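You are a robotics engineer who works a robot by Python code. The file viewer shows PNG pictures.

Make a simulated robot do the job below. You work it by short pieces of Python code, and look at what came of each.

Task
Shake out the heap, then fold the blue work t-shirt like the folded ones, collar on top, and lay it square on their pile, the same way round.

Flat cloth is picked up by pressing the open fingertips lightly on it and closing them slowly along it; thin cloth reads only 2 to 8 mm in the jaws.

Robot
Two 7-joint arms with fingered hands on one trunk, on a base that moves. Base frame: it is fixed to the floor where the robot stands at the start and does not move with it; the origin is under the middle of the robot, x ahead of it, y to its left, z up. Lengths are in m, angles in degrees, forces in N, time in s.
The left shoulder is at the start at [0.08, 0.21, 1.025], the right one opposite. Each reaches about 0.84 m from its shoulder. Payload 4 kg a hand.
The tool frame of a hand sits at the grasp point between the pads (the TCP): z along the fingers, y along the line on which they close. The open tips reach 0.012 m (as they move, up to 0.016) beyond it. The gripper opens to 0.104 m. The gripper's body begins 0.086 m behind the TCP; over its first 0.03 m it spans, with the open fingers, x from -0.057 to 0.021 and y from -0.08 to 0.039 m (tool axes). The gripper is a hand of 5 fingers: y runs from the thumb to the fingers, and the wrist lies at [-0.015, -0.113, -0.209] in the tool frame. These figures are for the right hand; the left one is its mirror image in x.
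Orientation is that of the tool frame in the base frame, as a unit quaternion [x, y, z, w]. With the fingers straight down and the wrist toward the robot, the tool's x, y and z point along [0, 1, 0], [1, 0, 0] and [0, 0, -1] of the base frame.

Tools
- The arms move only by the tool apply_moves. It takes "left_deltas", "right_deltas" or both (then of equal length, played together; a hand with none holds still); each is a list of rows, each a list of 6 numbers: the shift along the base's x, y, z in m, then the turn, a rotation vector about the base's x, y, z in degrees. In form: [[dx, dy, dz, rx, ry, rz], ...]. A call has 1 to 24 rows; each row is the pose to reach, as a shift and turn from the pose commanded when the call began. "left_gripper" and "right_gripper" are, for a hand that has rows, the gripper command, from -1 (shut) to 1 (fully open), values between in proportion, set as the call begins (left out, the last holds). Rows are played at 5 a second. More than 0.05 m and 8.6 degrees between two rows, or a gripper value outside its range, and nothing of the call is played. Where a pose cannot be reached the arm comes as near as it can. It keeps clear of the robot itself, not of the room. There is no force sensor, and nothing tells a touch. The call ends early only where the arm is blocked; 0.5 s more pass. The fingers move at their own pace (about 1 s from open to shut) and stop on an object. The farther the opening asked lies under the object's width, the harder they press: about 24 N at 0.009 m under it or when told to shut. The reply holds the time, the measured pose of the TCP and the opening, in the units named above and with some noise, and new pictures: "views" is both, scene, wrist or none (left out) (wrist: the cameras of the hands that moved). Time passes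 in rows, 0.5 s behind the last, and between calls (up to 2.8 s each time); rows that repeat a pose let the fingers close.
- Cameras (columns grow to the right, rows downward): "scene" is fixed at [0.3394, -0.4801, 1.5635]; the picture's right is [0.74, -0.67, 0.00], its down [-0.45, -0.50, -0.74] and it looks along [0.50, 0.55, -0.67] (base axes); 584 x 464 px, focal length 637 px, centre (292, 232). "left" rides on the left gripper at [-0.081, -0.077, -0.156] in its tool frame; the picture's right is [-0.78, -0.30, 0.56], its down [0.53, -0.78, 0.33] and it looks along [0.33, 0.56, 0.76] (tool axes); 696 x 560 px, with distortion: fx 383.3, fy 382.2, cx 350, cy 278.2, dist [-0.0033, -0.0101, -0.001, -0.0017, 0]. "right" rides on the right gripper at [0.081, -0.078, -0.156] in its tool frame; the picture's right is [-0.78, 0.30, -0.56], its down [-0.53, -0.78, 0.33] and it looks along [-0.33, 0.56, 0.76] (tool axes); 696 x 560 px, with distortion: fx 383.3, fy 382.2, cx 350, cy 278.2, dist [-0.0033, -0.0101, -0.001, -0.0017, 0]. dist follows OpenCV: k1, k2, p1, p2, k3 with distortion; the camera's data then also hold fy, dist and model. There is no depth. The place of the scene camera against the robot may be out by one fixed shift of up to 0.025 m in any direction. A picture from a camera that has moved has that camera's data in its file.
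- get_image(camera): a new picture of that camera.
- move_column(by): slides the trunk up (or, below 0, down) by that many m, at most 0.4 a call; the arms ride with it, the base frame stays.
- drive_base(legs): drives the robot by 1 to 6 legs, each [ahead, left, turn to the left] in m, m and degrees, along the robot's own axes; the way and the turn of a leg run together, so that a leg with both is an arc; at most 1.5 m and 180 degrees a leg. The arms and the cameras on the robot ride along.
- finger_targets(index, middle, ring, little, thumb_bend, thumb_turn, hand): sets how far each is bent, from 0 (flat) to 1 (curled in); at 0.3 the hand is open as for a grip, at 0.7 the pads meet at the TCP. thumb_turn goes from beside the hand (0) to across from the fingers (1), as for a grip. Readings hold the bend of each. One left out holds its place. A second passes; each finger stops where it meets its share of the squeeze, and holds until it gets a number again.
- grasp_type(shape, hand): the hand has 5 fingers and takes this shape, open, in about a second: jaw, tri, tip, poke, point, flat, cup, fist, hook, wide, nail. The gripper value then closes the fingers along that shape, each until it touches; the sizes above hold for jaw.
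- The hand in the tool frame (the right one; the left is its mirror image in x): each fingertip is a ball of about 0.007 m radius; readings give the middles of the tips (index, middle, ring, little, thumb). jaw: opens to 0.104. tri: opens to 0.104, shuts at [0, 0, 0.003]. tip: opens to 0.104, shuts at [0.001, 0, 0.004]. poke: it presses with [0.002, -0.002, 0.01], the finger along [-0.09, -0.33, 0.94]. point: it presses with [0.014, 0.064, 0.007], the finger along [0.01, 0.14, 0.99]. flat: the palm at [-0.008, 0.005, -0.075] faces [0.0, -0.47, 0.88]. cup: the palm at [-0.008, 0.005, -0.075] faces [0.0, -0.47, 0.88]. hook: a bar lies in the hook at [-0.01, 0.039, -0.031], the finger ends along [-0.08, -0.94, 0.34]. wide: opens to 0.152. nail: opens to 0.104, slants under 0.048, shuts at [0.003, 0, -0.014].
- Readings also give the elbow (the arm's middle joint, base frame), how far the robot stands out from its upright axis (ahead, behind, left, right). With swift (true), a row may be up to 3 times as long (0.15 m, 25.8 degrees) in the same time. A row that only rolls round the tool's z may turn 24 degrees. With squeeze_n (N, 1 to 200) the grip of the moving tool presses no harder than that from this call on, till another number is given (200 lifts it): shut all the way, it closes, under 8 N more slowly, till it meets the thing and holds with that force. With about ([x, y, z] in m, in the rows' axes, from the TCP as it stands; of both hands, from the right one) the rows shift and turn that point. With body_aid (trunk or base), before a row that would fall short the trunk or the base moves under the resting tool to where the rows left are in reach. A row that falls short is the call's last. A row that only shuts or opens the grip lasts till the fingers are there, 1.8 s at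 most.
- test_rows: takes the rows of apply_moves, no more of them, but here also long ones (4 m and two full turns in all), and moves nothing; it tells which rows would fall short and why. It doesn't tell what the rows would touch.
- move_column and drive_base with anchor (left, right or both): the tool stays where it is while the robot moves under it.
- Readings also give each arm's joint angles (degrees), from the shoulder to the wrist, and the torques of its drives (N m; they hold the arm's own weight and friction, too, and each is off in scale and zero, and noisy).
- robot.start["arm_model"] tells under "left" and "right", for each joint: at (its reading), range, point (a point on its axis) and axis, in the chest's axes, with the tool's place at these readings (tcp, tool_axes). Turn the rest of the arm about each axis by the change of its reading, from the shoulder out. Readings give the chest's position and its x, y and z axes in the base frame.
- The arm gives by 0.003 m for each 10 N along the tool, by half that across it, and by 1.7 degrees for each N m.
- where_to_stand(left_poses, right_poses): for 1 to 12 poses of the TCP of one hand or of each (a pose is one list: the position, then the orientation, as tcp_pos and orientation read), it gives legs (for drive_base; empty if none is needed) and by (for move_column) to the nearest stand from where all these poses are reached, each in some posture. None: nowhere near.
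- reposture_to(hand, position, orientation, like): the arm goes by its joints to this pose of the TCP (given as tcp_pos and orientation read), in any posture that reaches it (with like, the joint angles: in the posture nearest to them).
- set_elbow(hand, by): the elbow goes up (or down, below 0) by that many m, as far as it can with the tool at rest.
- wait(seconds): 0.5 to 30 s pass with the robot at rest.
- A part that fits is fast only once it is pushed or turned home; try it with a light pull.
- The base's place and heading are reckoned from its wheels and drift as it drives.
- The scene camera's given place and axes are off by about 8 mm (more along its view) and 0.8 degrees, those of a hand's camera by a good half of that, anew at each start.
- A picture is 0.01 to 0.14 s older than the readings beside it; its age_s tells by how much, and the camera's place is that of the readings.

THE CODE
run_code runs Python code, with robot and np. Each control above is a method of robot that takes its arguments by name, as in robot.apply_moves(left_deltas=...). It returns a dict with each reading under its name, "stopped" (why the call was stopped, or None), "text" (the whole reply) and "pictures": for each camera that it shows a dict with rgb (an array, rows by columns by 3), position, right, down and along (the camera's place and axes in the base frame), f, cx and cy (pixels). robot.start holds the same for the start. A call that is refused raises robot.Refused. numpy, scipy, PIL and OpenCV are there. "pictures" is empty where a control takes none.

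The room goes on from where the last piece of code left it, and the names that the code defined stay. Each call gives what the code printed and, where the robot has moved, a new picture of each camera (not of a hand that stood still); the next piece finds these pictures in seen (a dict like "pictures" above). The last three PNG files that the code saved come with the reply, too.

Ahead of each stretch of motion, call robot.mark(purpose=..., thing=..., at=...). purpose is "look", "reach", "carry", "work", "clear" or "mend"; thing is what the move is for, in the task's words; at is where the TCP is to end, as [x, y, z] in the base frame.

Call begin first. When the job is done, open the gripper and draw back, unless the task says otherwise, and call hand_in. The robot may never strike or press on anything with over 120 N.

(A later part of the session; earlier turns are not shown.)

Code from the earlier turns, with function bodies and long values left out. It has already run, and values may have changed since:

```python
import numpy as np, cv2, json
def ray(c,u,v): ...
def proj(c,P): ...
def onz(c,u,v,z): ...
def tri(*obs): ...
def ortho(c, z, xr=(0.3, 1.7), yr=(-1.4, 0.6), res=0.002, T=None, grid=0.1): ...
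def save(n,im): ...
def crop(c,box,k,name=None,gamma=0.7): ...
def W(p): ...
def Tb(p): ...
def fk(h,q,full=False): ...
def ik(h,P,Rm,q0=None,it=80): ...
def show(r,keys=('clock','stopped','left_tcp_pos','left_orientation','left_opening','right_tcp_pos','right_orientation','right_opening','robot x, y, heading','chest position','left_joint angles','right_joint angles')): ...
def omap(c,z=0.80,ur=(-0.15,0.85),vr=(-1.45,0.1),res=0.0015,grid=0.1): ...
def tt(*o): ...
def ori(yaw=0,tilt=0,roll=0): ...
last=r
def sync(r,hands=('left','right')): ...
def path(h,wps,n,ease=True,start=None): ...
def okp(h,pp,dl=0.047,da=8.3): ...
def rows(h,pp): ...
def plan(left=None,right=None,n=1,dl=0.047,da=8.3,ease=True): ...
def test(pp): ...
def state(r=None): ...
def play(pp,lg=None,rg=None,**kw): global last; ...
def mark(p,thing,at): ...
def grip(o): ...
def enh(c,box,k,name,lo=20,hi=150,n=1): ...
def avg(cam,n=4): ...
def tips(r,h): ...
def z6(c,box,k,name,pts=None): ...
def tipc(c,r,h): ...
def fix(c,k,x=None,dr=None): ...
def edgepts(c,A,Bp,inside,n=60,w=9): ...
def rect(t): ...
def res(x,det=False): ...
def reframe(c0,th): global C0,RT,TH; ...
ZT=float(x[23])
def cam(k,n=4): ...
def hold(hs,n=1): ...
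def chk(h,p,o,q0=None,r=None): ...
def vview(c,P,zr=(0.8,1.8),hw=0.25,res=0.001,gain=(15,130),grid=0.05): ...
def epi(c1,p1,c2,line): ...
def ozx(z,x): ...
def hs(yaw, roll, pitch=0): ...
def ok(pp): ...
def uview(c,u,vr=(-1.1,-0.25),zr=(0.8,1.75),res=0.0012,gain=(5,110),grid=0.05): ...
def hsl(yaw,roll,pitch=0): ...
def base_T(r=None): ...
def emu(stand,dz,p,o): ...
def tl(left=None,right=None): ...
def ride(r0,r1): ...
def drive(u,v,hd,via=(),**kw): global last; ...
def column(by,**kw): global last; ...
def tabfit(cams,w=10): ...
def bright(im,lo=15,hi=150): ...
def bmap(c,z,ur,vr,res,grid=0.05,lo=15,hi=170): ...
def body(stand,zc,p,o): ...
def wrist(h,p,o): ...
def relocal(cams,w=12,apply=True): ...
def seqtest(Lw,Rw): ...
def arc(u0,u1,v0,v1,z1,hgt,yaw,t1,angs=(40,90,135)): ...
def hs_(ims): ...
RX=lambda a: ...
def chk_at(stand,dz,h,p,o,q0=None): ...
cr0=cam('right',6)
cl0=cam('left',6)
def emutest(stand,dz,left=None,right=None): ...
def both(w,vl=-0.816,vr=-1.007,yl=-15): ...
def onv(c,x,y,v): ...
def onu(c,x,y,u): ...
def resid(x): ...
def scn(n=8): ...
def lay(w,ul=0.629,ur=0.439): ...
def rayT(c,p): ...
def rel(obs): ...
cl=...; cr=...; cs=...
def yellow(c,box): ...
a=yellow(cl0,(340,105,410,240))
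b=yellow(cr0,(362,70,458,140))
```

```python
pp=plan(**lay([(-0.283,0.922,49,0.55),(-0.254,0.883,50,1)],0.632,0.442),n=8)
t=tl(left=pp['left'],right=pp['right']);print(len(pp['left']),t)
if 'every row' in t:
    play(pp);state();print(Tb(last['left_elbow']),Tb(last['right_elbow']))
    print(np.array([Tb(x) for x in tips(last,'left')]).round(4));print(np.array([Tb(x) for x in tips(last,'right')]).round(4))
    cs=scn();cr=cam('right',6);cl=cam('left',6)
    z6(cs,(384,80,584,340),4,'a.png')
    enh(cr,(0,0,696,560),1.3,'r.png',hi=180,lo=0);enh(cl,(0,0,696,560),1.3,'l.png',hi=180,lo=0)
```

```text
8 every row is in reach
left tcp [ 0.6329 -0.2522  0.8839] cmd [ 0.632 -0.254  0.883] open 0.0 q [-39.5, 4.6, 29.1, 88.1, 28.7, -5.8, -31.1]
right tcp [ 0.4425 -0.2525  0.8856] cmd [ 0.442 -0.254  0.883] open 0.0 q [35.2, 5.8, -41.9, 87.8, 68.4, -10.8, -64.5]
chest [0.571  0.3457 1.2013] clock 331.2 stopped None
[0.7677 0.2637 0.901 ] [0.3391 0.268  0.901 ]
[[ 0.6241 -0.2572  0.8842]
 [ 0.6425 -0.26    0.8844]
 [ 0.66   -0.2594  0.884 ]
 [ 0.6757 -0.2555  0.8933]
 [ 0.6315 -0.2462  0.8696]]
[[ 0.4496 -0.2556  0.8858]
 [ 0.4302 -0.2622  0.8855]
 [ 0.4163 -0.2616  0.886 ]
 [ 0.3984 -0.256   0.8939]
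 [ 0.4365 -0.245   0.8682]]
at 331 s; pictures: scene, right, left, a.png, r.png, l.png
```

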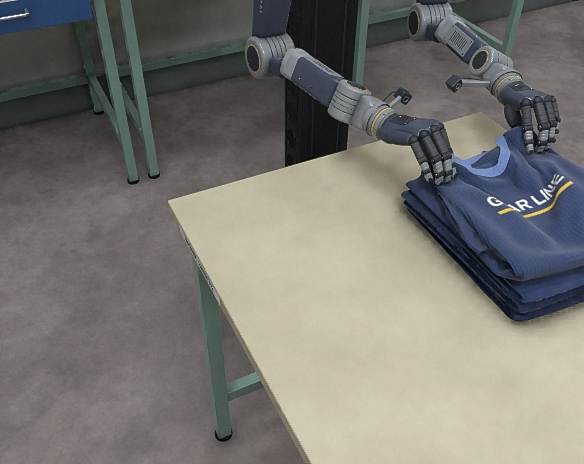

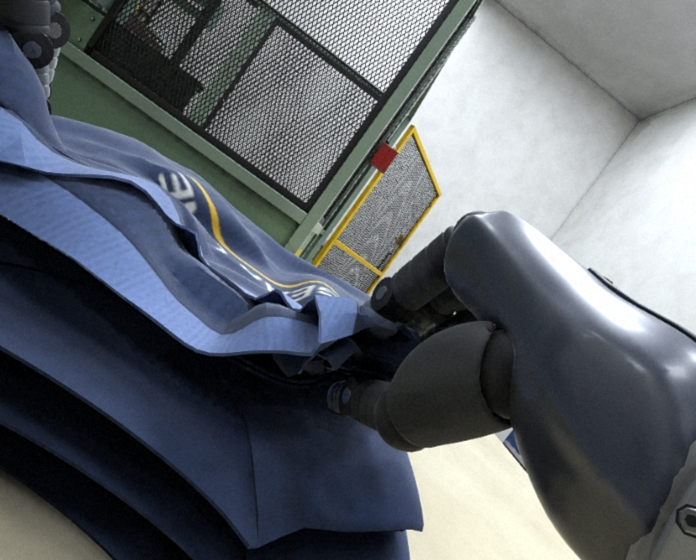

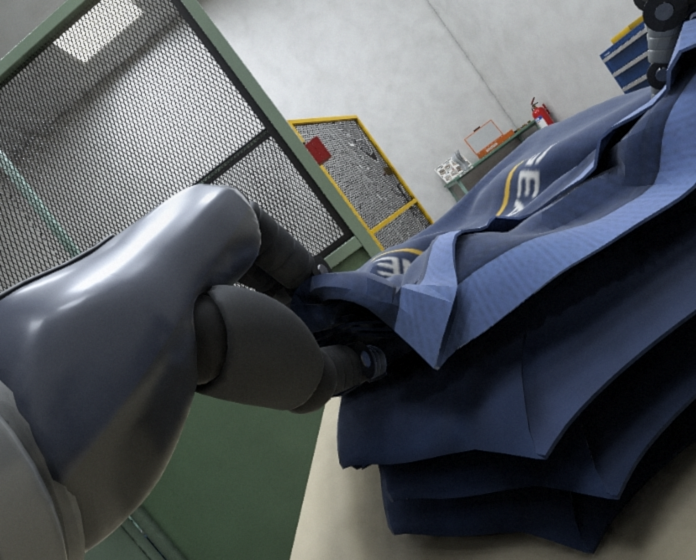

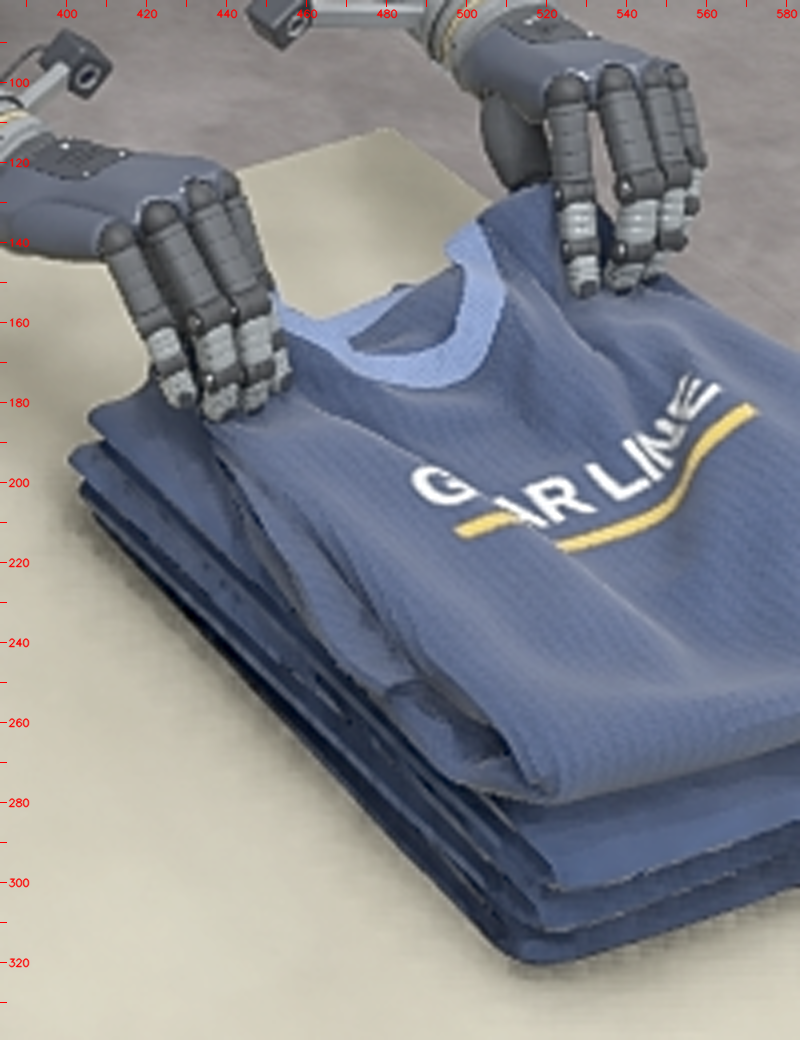

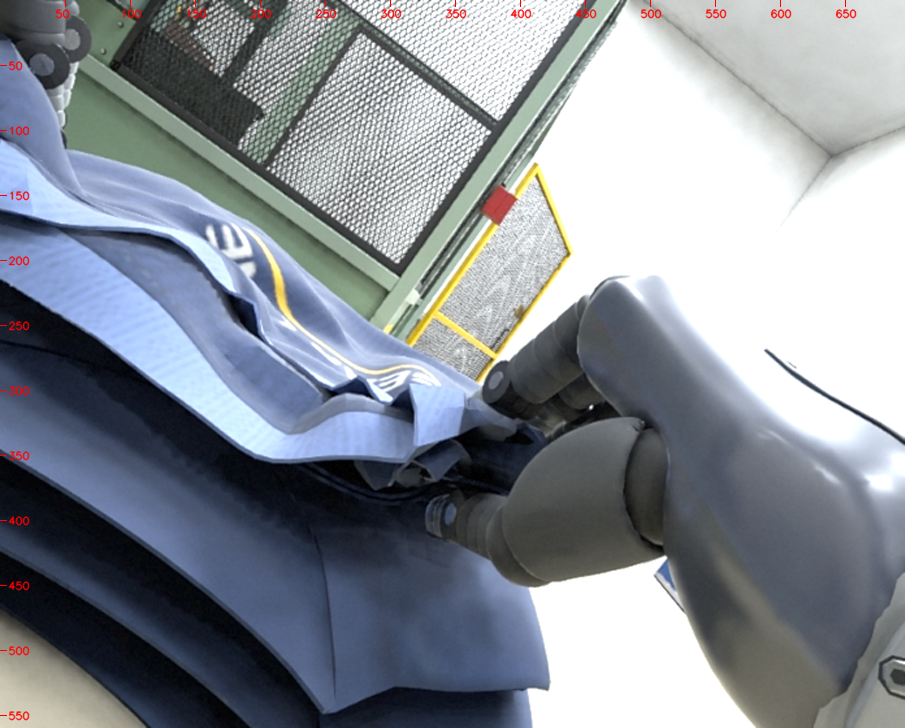

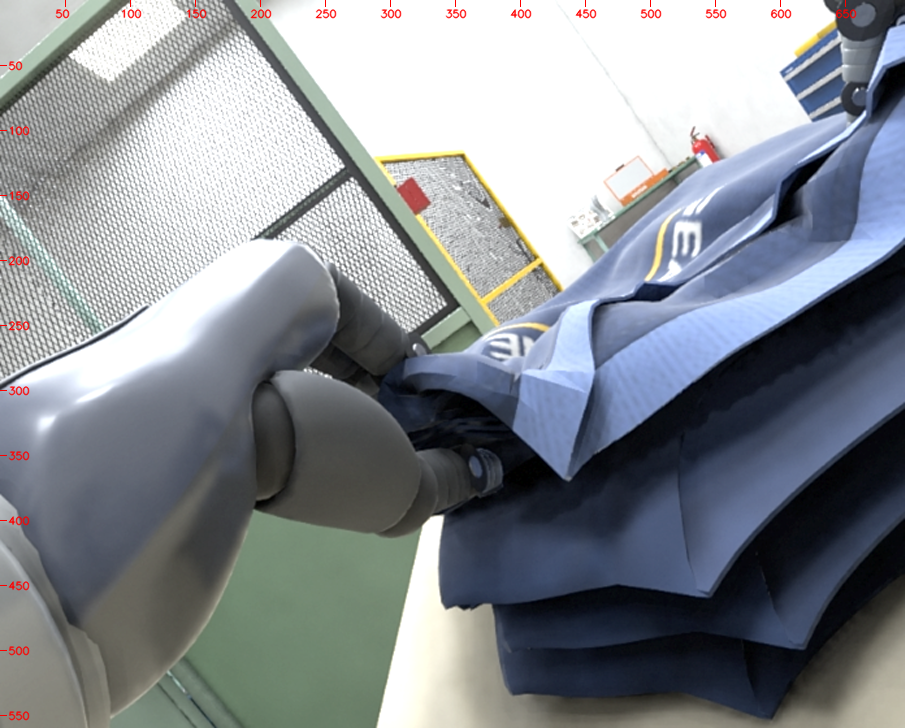

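```python
print('pile L tip',tt((cl,546,458),(cs,485,151)),'R tip',tt((cr,249,549),(cs,421.5,170)))
print('pile L corner',tt((cl,342,467),(cs,521,147.5)),'R corner',tt((cr,422,529),(cs,406,183)))
print('my L tip',tt((cl,438,369),(cs,494.5,141)))
for z in (0.86,0.87,0.88): print(z,'fold corner',Tb(onz(cs,520,280,z)).round(3),'fold',Tb(onz(cs,583,265,z)).round(3))
save('m.png',bmap(cs,0.875,(0.3,0.76),(-0.62,-0.1),0.0006,0.05,lo=10,hi=200))
```

```text
pile L tip (array([ 0.5953, -0.1758,  0.8405]), [0.0017, 0.0017]) R tip (array([ 0.4501, -0.1735,  0.8401]), [0.0011, 0.0011])
pile L corner (array([ 0.6556, -0.2097,  0.8536]), [0.0012, 0.0012]) R corner (array([ 0.3887, -0.21  ,  0.8543]), [0.0011, 0.0011])
my L tip (array([ 0.603 , -0.1893,  0.8716]), [0.0016, 0.0016])
0.86 fold corner [ 0.403 -0.493  0.86 ] fold [ 0.513 -0.51   0.86 ]
0.87 fold corner [ 0.394 -0.499  0.87 ] fold [ 0.503 -0.516  0.87 ]
0.88 fold corner [ 0.386 -0.506  0.88 ] fold [ 0.492 -0.522  0.88 ]
at 331 s; pictures: m.png
```

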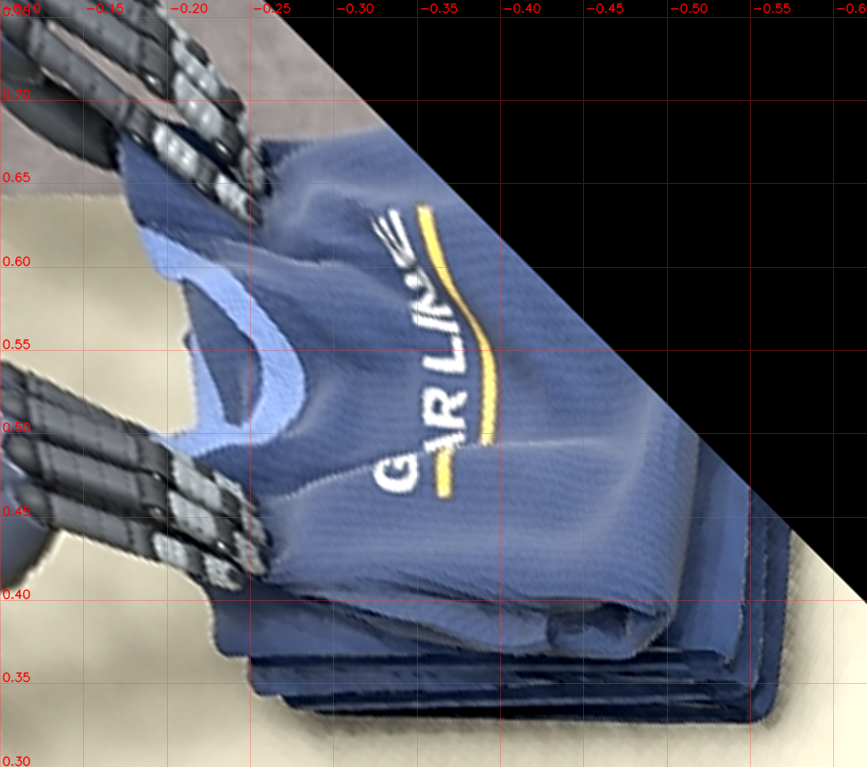

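```python
pp=plan(**lay([(-0.254,0.885,50)],0.622,0.432),n=2);play(pp)
mark('clear','folded blue work t-shirt',[0.63,-0.15,0.91])
pp=plan(**lay([(-0.253,0.894,50,0.13),(-0.251,0.903,50,0.27),(-0.247,0.908,50,0.42),(-0.215,0.909,50,0.68),(-0.16,0.912,50,1)],0.622,0.432),n=13,ease=False)
t=tl(left=pp['left'],right=pp['right']);print(len(pp['left']),t)
if 'every row' in t:
    play(pp,lg=grip(0.07),rg=grip(0.07));state()
    cs=scn();cr=cam('right',6);cl=cam('left',6)
    z6(cs,(384,80,584,340),4,'a.png')
    enh(cr,(0,0,696,560),1.3,'r.png',hi=180,lo=0);enh(cl,(0,0,696,560),1.3,'l.png',hi=180,lo=0)
```

```text
13 every row is in reach
left tcp [ 0.6213 -0.1593  0.913 ] cmd [ 0.622 -0.16   0.912] open 0.0694 q [-62.8, -14.8, 33.2, 107.4, -58.6, -19.5, 66.1]
right tcp [ 0.4328 -0.1591  0.9124] cmd [ 0.432 -0.16   0.912] open 0.0691 q [42.0, -16.7, -33.5, 108.2, 66.7, -27.6, -75.3]
chest [0.5712 0.3457 1.2018] clock 335.8 stopped None
at 336 s; pictures: scene, right, left, a.png, r.png, l.png
```

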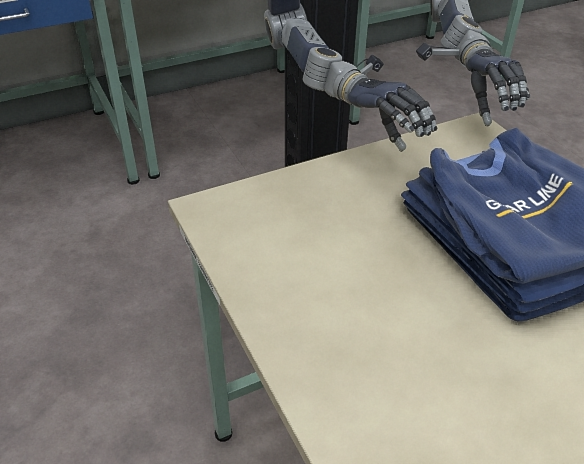

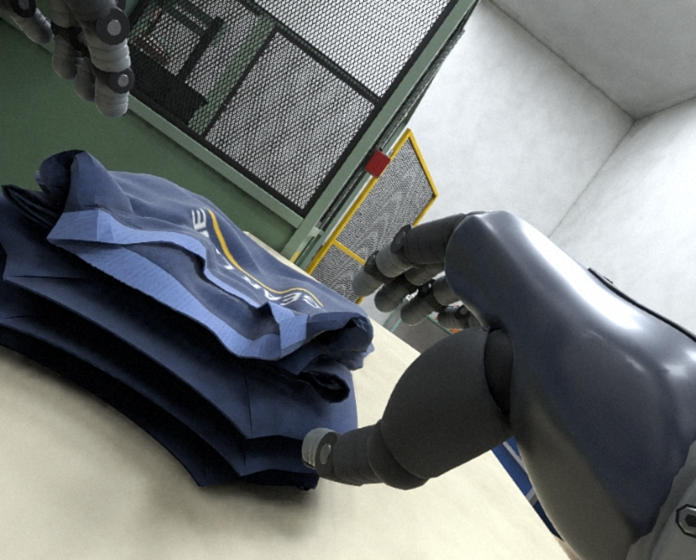

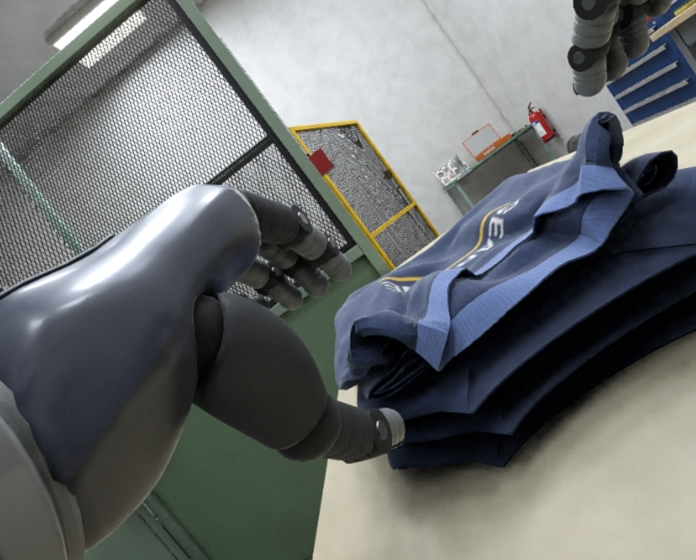

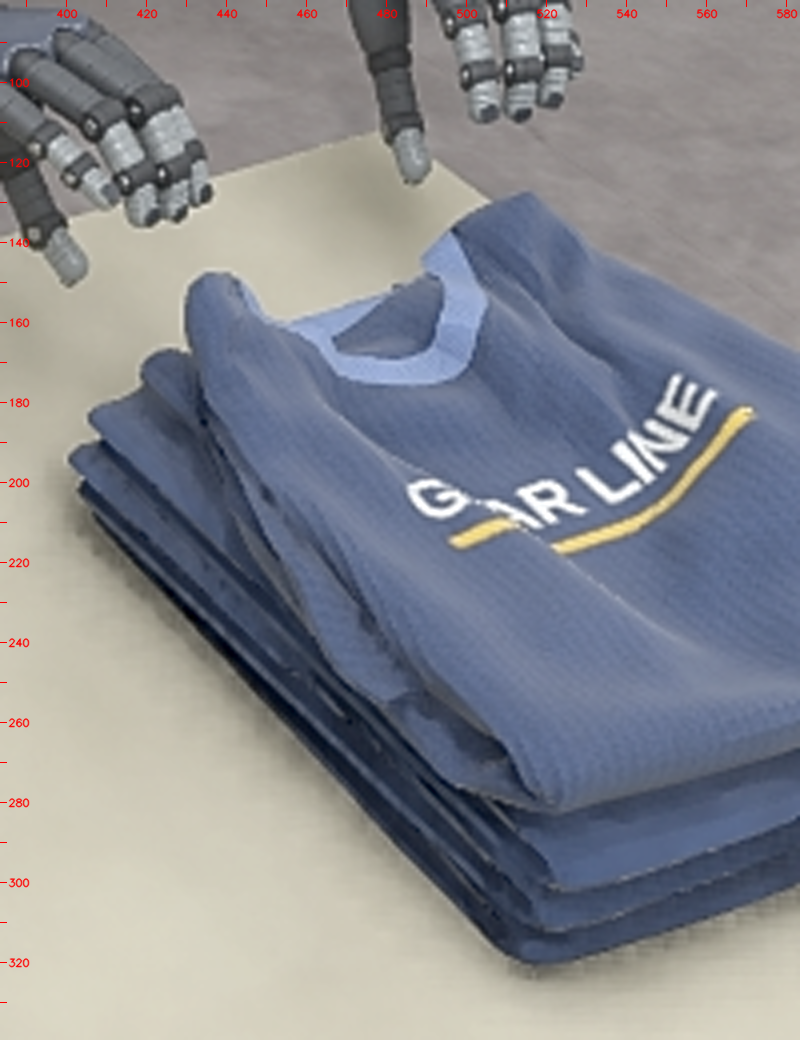

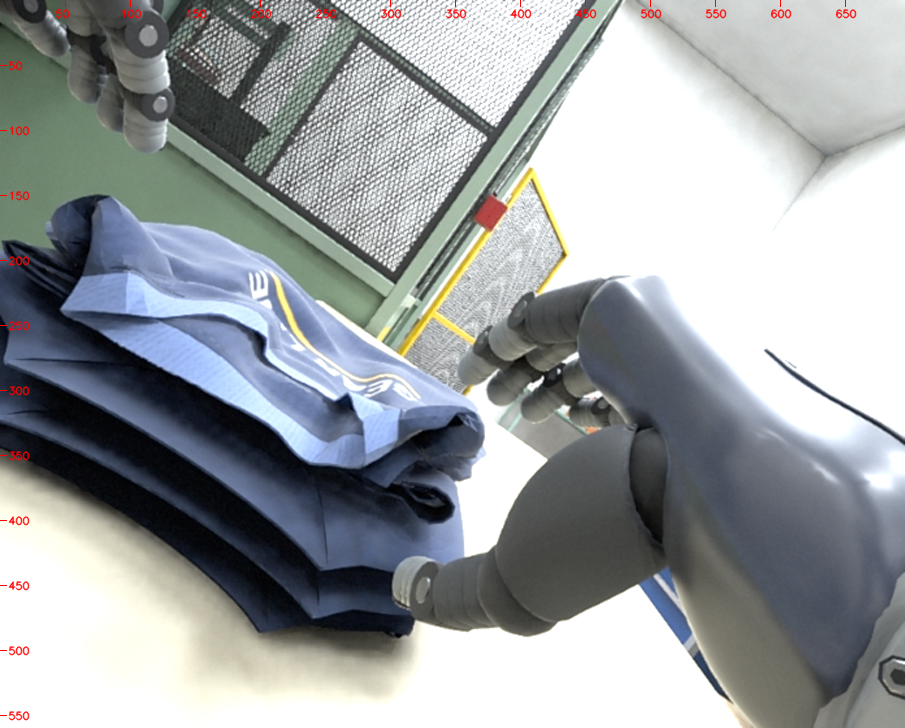

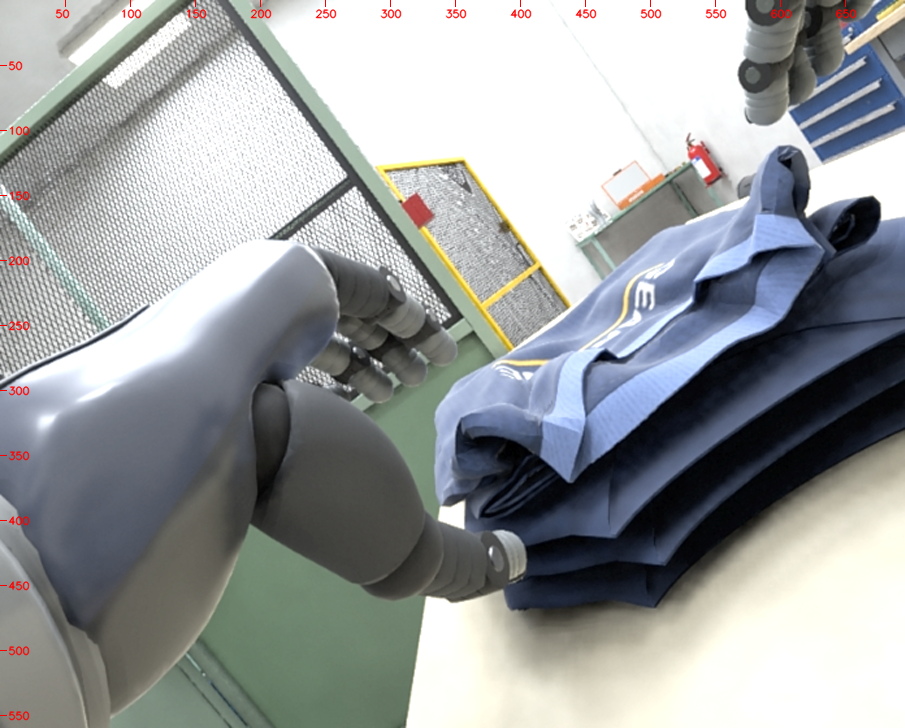

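```python
csB,clB,crB=cs,cl,cr
print('R shoulder',tt((cl,607,114),(cr,358,314),(cs,437,148)))
print('L shoulder',tt((cl,360,318),(cr,80,151)))
print('L tip',tt((cl,439,371),(cr,47,238)),'R tip',tt((cl,632,190),(cr,278,359)))
print('hem R',tt((cl,674,155),(cr,345,398)),'hem L',tt((cl,370,397),(cr,3,186)))
pp=plan(left=[([0.635,-0.155,0.96],ori(-105,42),0.3),([0.66,-0.21,1.06],ori(-105,8),1)],right=[([0.42,-0.155,0.96],ori(-75,42),0.3),([0.39,-0.21,1.06],ori(-75,8),1)],n=8)
t=tl(left=pp['left'],right=pp['right']);print(len(pp['left']),t)
if 'every row' in t:
    mark('clear','folded blue work t-shirt',[0.66,-0.21,1.06])
    play(pp);state()
    cs=scn();cr=cam('right',8);cl=cam('left',8)
    enh(cr,(0,0,696,560),1.5,'r.png',hi=200,lo=5);enh(cl,(0,0,696,560),1.5,'l.png',hi=200,lo=5)
    save('m.png',hs_([bmap(c,0.872,(0.33,0.76),(-0.58,-0.14),0.0008,0.05,lo=5,hi=180) for c in (cl,cr)]))
```

```text
R shoulder (array([ 0.4335, -0.2175,  0.9225]), [0.0043, 0.0017, 0.0029])
L shoulder (array([ 0.616 , -0.2005,  0.9112]), [0.001, 0.001])
L tip (array([ 0.5967, -0.1862,  0.8649]), [0.0, 0.0]) R tip (array([ 0.4612, -0.1832,  0.8843]), [0.0019, 0.0019])
hem R (array([ 0.4104, -0.2152,  0.8768]), [0.002, 0.002]) hem L (array([ 0.6396, -0.1995,  0.8699]), [0.0004, 0.0004])
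8 every row is in reach
left tcp [ 0.659  -0.2094  1.0595] cmd [ 0.66 -0.21  1.06] open 0.0694 q [-44.8, 59.8, 46.4, 102.1, -28.6, -97.4, -32.1]
right tcp [ 0.3894 -0.2097  1.0597] cmd [ 0.39 -0.21  1.06] open 0.0691 q [31.2, 56.4, -39.0, 101.0, 37.7, -94.2, 12.7]
chest [0.5702 0.3442 1.2009] clock 338.6 stopped None
at 339 s; pictures: scene, right, left, r.png, l.png, m.png
```

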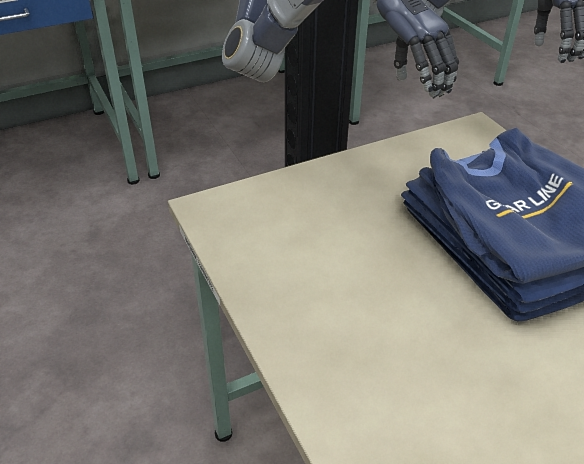

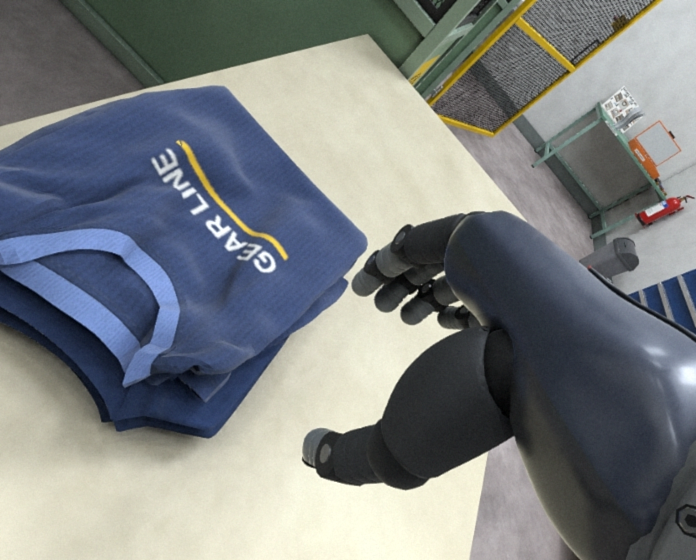

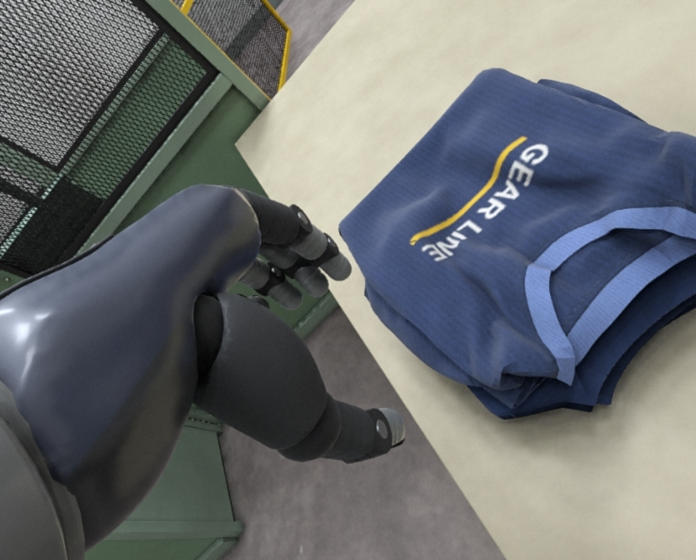

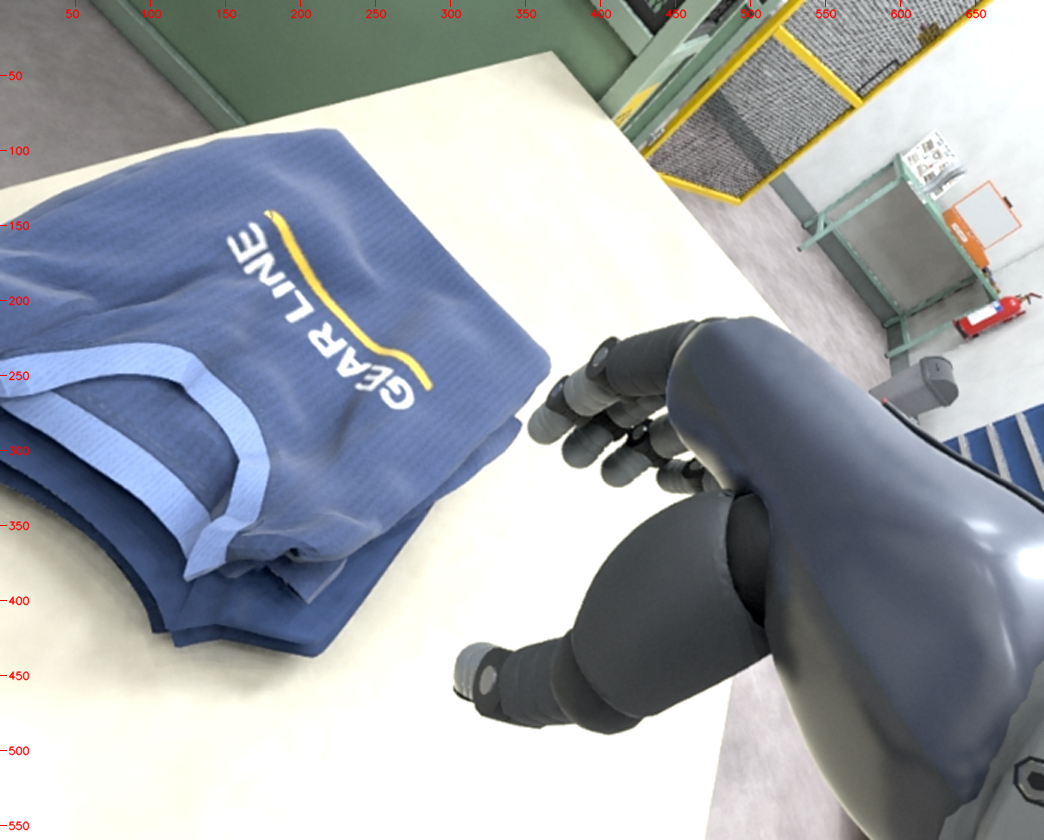

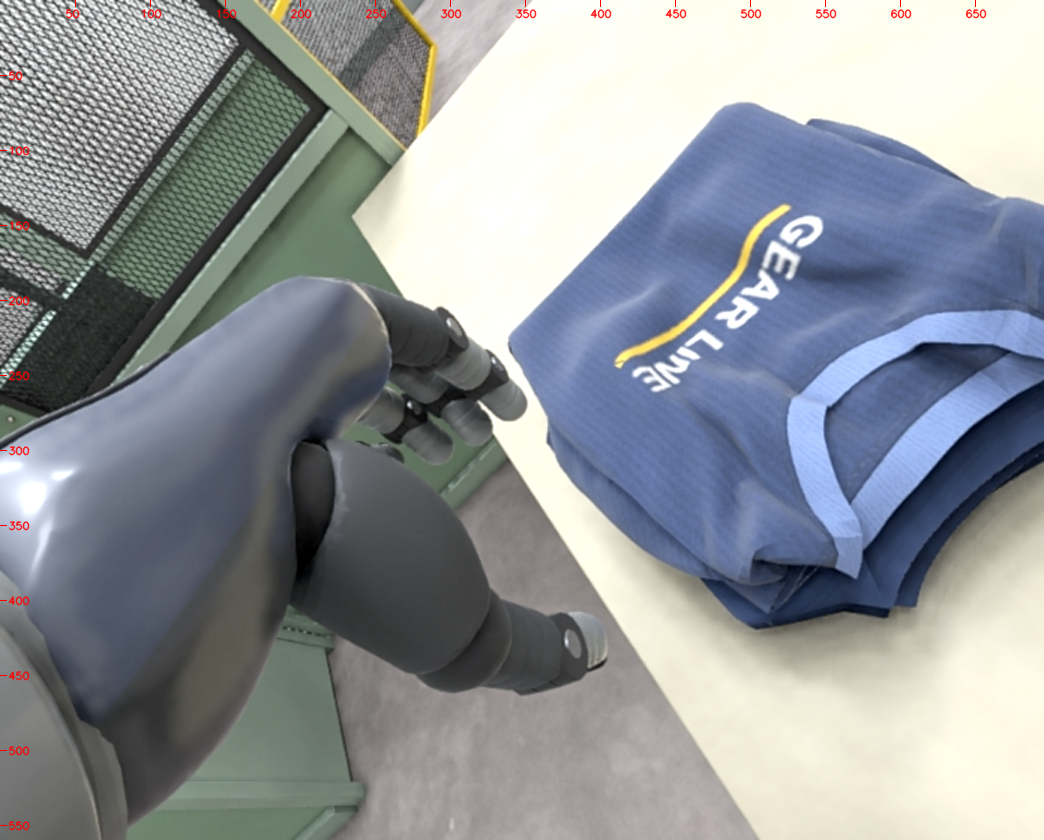

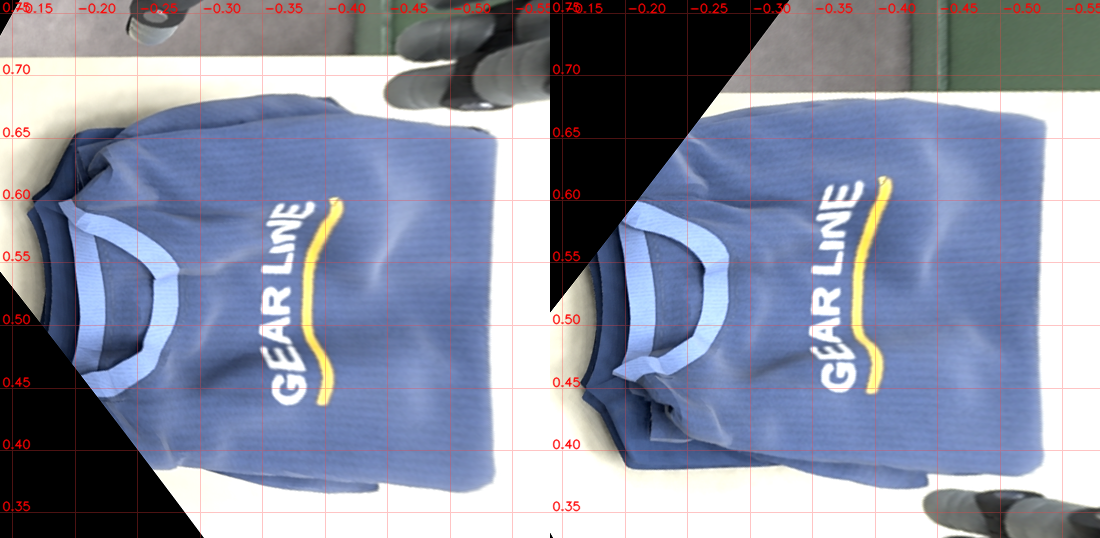

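```python
from scipy.ndimage import uniform_filter,median_filter
us=np.arange(0.72,0.34,-0.0015);vs=np.arange(-0.16,-0.56,-0.0015);U,V=np.meshgrid(us,vs,indexing='ij')
def samp(c,z):
    uv=proj(c,W(np.stack([U.ravel(),V.ravel(),np.full(U.size,z)],1))).astype(np.float32).reshape(U.shape+(2,))
    g=np.log(c['rgb'].astype(np.float32).mean(2)+5)
    return cv2.remap(g,uv[...,0],uv[...,1],cv2.INTER_LINEAR,borderValue=np.nan)
def hmap(cams,zs=np.arange(0.845,0.935,0.002),w=15):
    S=[]
    for z in zs:
        I=[samp(c,z) for c in cams];sc=0;n=0
        for i in range(len(I)):
            for j in range(i+1,len(I)):
                ok_=uniform_filter((np.isfinite(I[i])&np.isfinite(I[j])).astype(float),w)>0.99
                a=np.nan_to_num(I[i]);b=np.nan_to_num(I[j]);ma=uniform_filter(a,w);mb=uniform_filter(b,w)
                ncc=(uniform_filter(a*b,w)-ma*mb)/np.sqrt((uniform_filter(a*a,w)-ma**2+2e-5).clip(1e-6)*(uniform_filter(b*b,w)-mb**2+2e-5).clip(1e-6))
                sc=sc+ncc*ok_;n=n+ok_
        S.append(uniform_filter(sc/np.maximum(n,1),5))
    S=np.array(S);return zs[S.argmax(0)],S.max(0)
H,Cf=hmap([cl,cr,cs])
im=cv2.applyColorMap((np.clip((H-0.85)/0.08,0,1)*255).astype(np.uint8),cv2.COLORMAP_JET)[...,::-1].copy();im[Cf<0.45]=0
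im=cv2.resize(im,None,fx=3,fy=3,interpolation=cv2.INTER_NEAREST)
for u in np.arange(0.38,0.70,0.04):
    for v in np.arange(-0.20,-0.54,-0.04):
        i=int((0.72-u)/0.0015);j=int((-0.16-v)/0.0015)
        if Cf[i,j]>0.45: cv2.putText(im,f'{H[i,j]*1000:.0f}',(j*3-14,i*3+4),0,0.45,(255,255,255),1,cv2.LINE_AA)
save('h.png',im)
print('print',tt((cl,526,138),(cr,286,258),(cs,496,215)),tt((cl,411,243),(cr,178,142),(cs,571,182)))
print('fold corners',tt((cl,492,69),(cr,365,243)),tt((cl,340,228),(cr,222,87)))
print('sleeve R',tt((cl,539,81),(cr,346,279)))
z6(cr,(100,290,300,450),5,'a.png');z6(cl,(420,290,620,440),5,'b.png')
```

```text
print (array([ 0.4452, -0.38  ,  0.8879]), [0.0006, 0.002, 0.002]) (array([ 0.6015, -0.3779,  0.9016]), [0.0008, 0.0004, 0.0005])
fold corners (array([ 0.3904, -0.4848,  0.9003]), [0.0008, 0.0008]) (array([ 0.6504, -0.5057,  0.8898]), [0.001, 0.001])
sleeve R (array([ 0.3781, -0.4314,  0.8824]), [0.0008, 0.0008])
at 339 s; pictures: h.png, a.png, b.png
```

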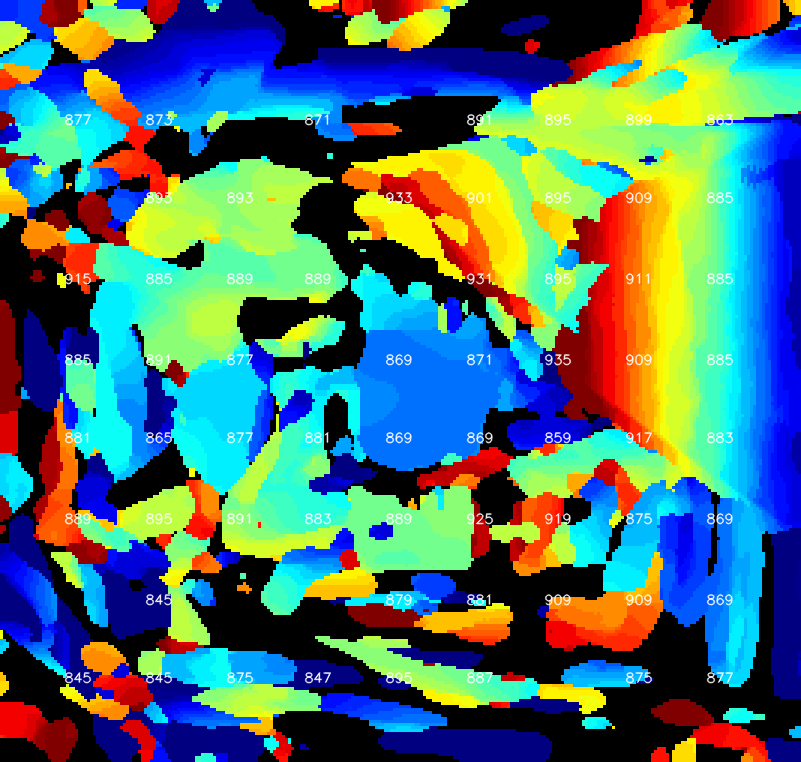

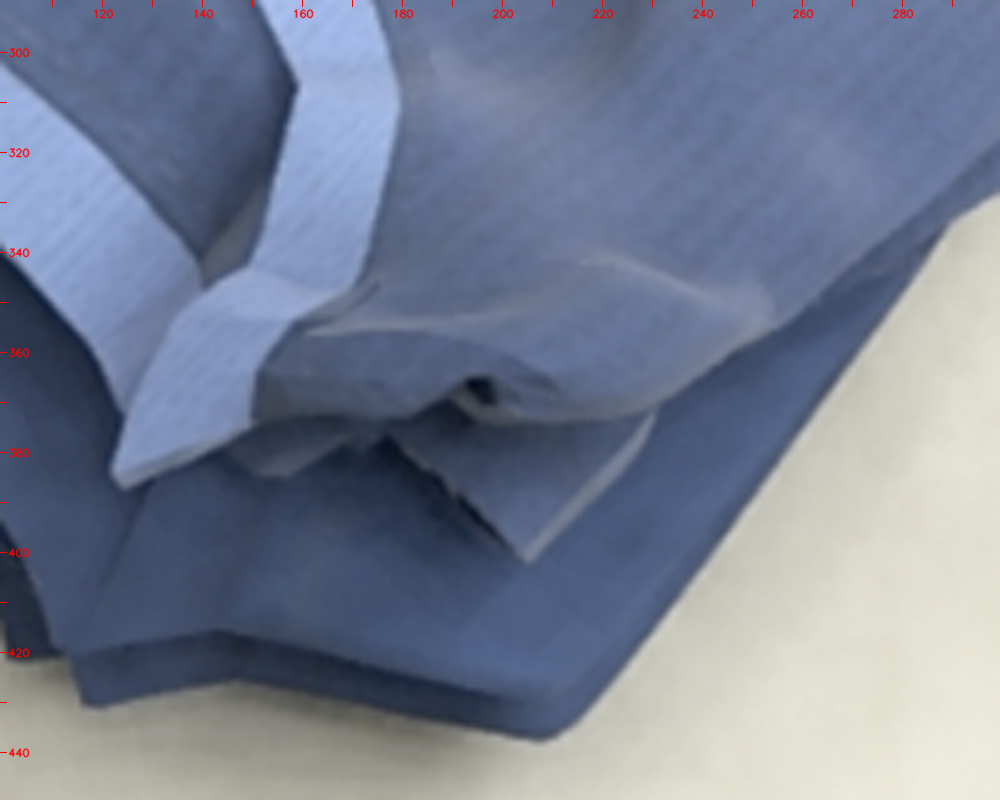

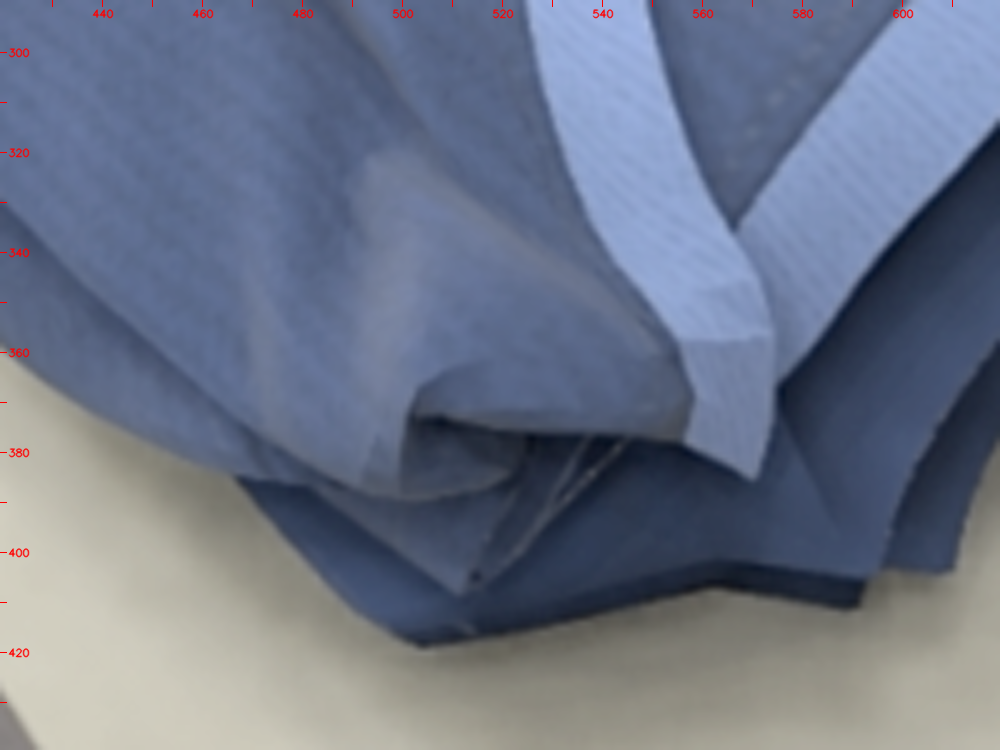

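```python
def by_mid(h,p,o):
    return np.array(p)-o.apply(np.array(last[h+'_fingertips'][1]))
oL=ori(-102,4);oR=ori(-78,4)
Lw=[([0.616,-0.222,0.945],0.42),([0.620,-0.220,0.905],0.62),([0.630,-0.217,0.886],0.8),([0.643,-0.214,0.883],1)]
Rw=[([0.440,-0.232,0.952],0.42),([0.436,-0.230,0.912],0.62),([0.425,-0.224,0.889],0.8),([0.409,-0.218,0.885],1)]
pp=plan(left=[(by_mid('left',p,oL),oL,t_) for p,t_ in Lw],right=[(by_mid('right',p,oR),oR,t_) for p,t_ in Rw],n=13)
t=tl(left=pp['left'],right=pp['right']);print(len(pp['left']),t,pp['left'][-1][0],pp['right'][-1][0])
if 'every row' in t:
    mark('work','shoulders of the folded blue work t-shirt',pp['left'][-1][0])
    play(pp);state()
    print(np.array([Tb(x) for x in tips(last,'left')]).round(4));print(np.array([Tb(x) for x in tips(last,'right')]).round(4))
    cs=scn();cr=cam('right',6);cl=cam('left',6)
    z6(cs,(384,80,584,340),4,'a.png')
    enh(cr,(0,0,696,560),1.3,'r.png',hi=180,lo=0);enh(cl,(0,0,696,560),1.3,'l.png',hi=180,lo=0)
```

```text
13 every row is in reach [ 0.6408 -0.1706  0.8839] [ 0.411  -0.1743  0.8859]
left tcp [ 0.6407 -0.1693  0.8844] cmd [ 0.6408 -0.1706  0.8839] open 0.0694 q [-62.0, 30.6, 60.1, 103.1, -16.7, -76.9, -17.3]
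right tcp [ 0.4112 -0.1736  0.8863] cmd [ 0.411  -0.1743  0.8859] open 0.0691 q [38.9, 28.1, -54.2, 103.2, 18.1, -77.4, 9.9]
chest [0.5704 0.3451 1.2009] clock 342.3 stopped None
[[ 0.6257 -0.2092  0.8836]
 [ 0.6429 -0.2127  0.8836]
 [ 0.6586 -0.2166  0.8876]
 [ 0.6725 -0.217   0.8996]
 [ 0.65   -0.1276  0.8786]]
[[ 0.4256 -0.2149  0.8851]
 [ 0.4093 -0.2174  0.8855]
 [ 0.3929 -0.2204  0.89  ]
 [ 0.3789 -0.2238  0.9029]
 [ 0.4019 -0.1323  0.8806]]
at 342 s; pictures: scene, right, left, a.png, r.png, l.png
```

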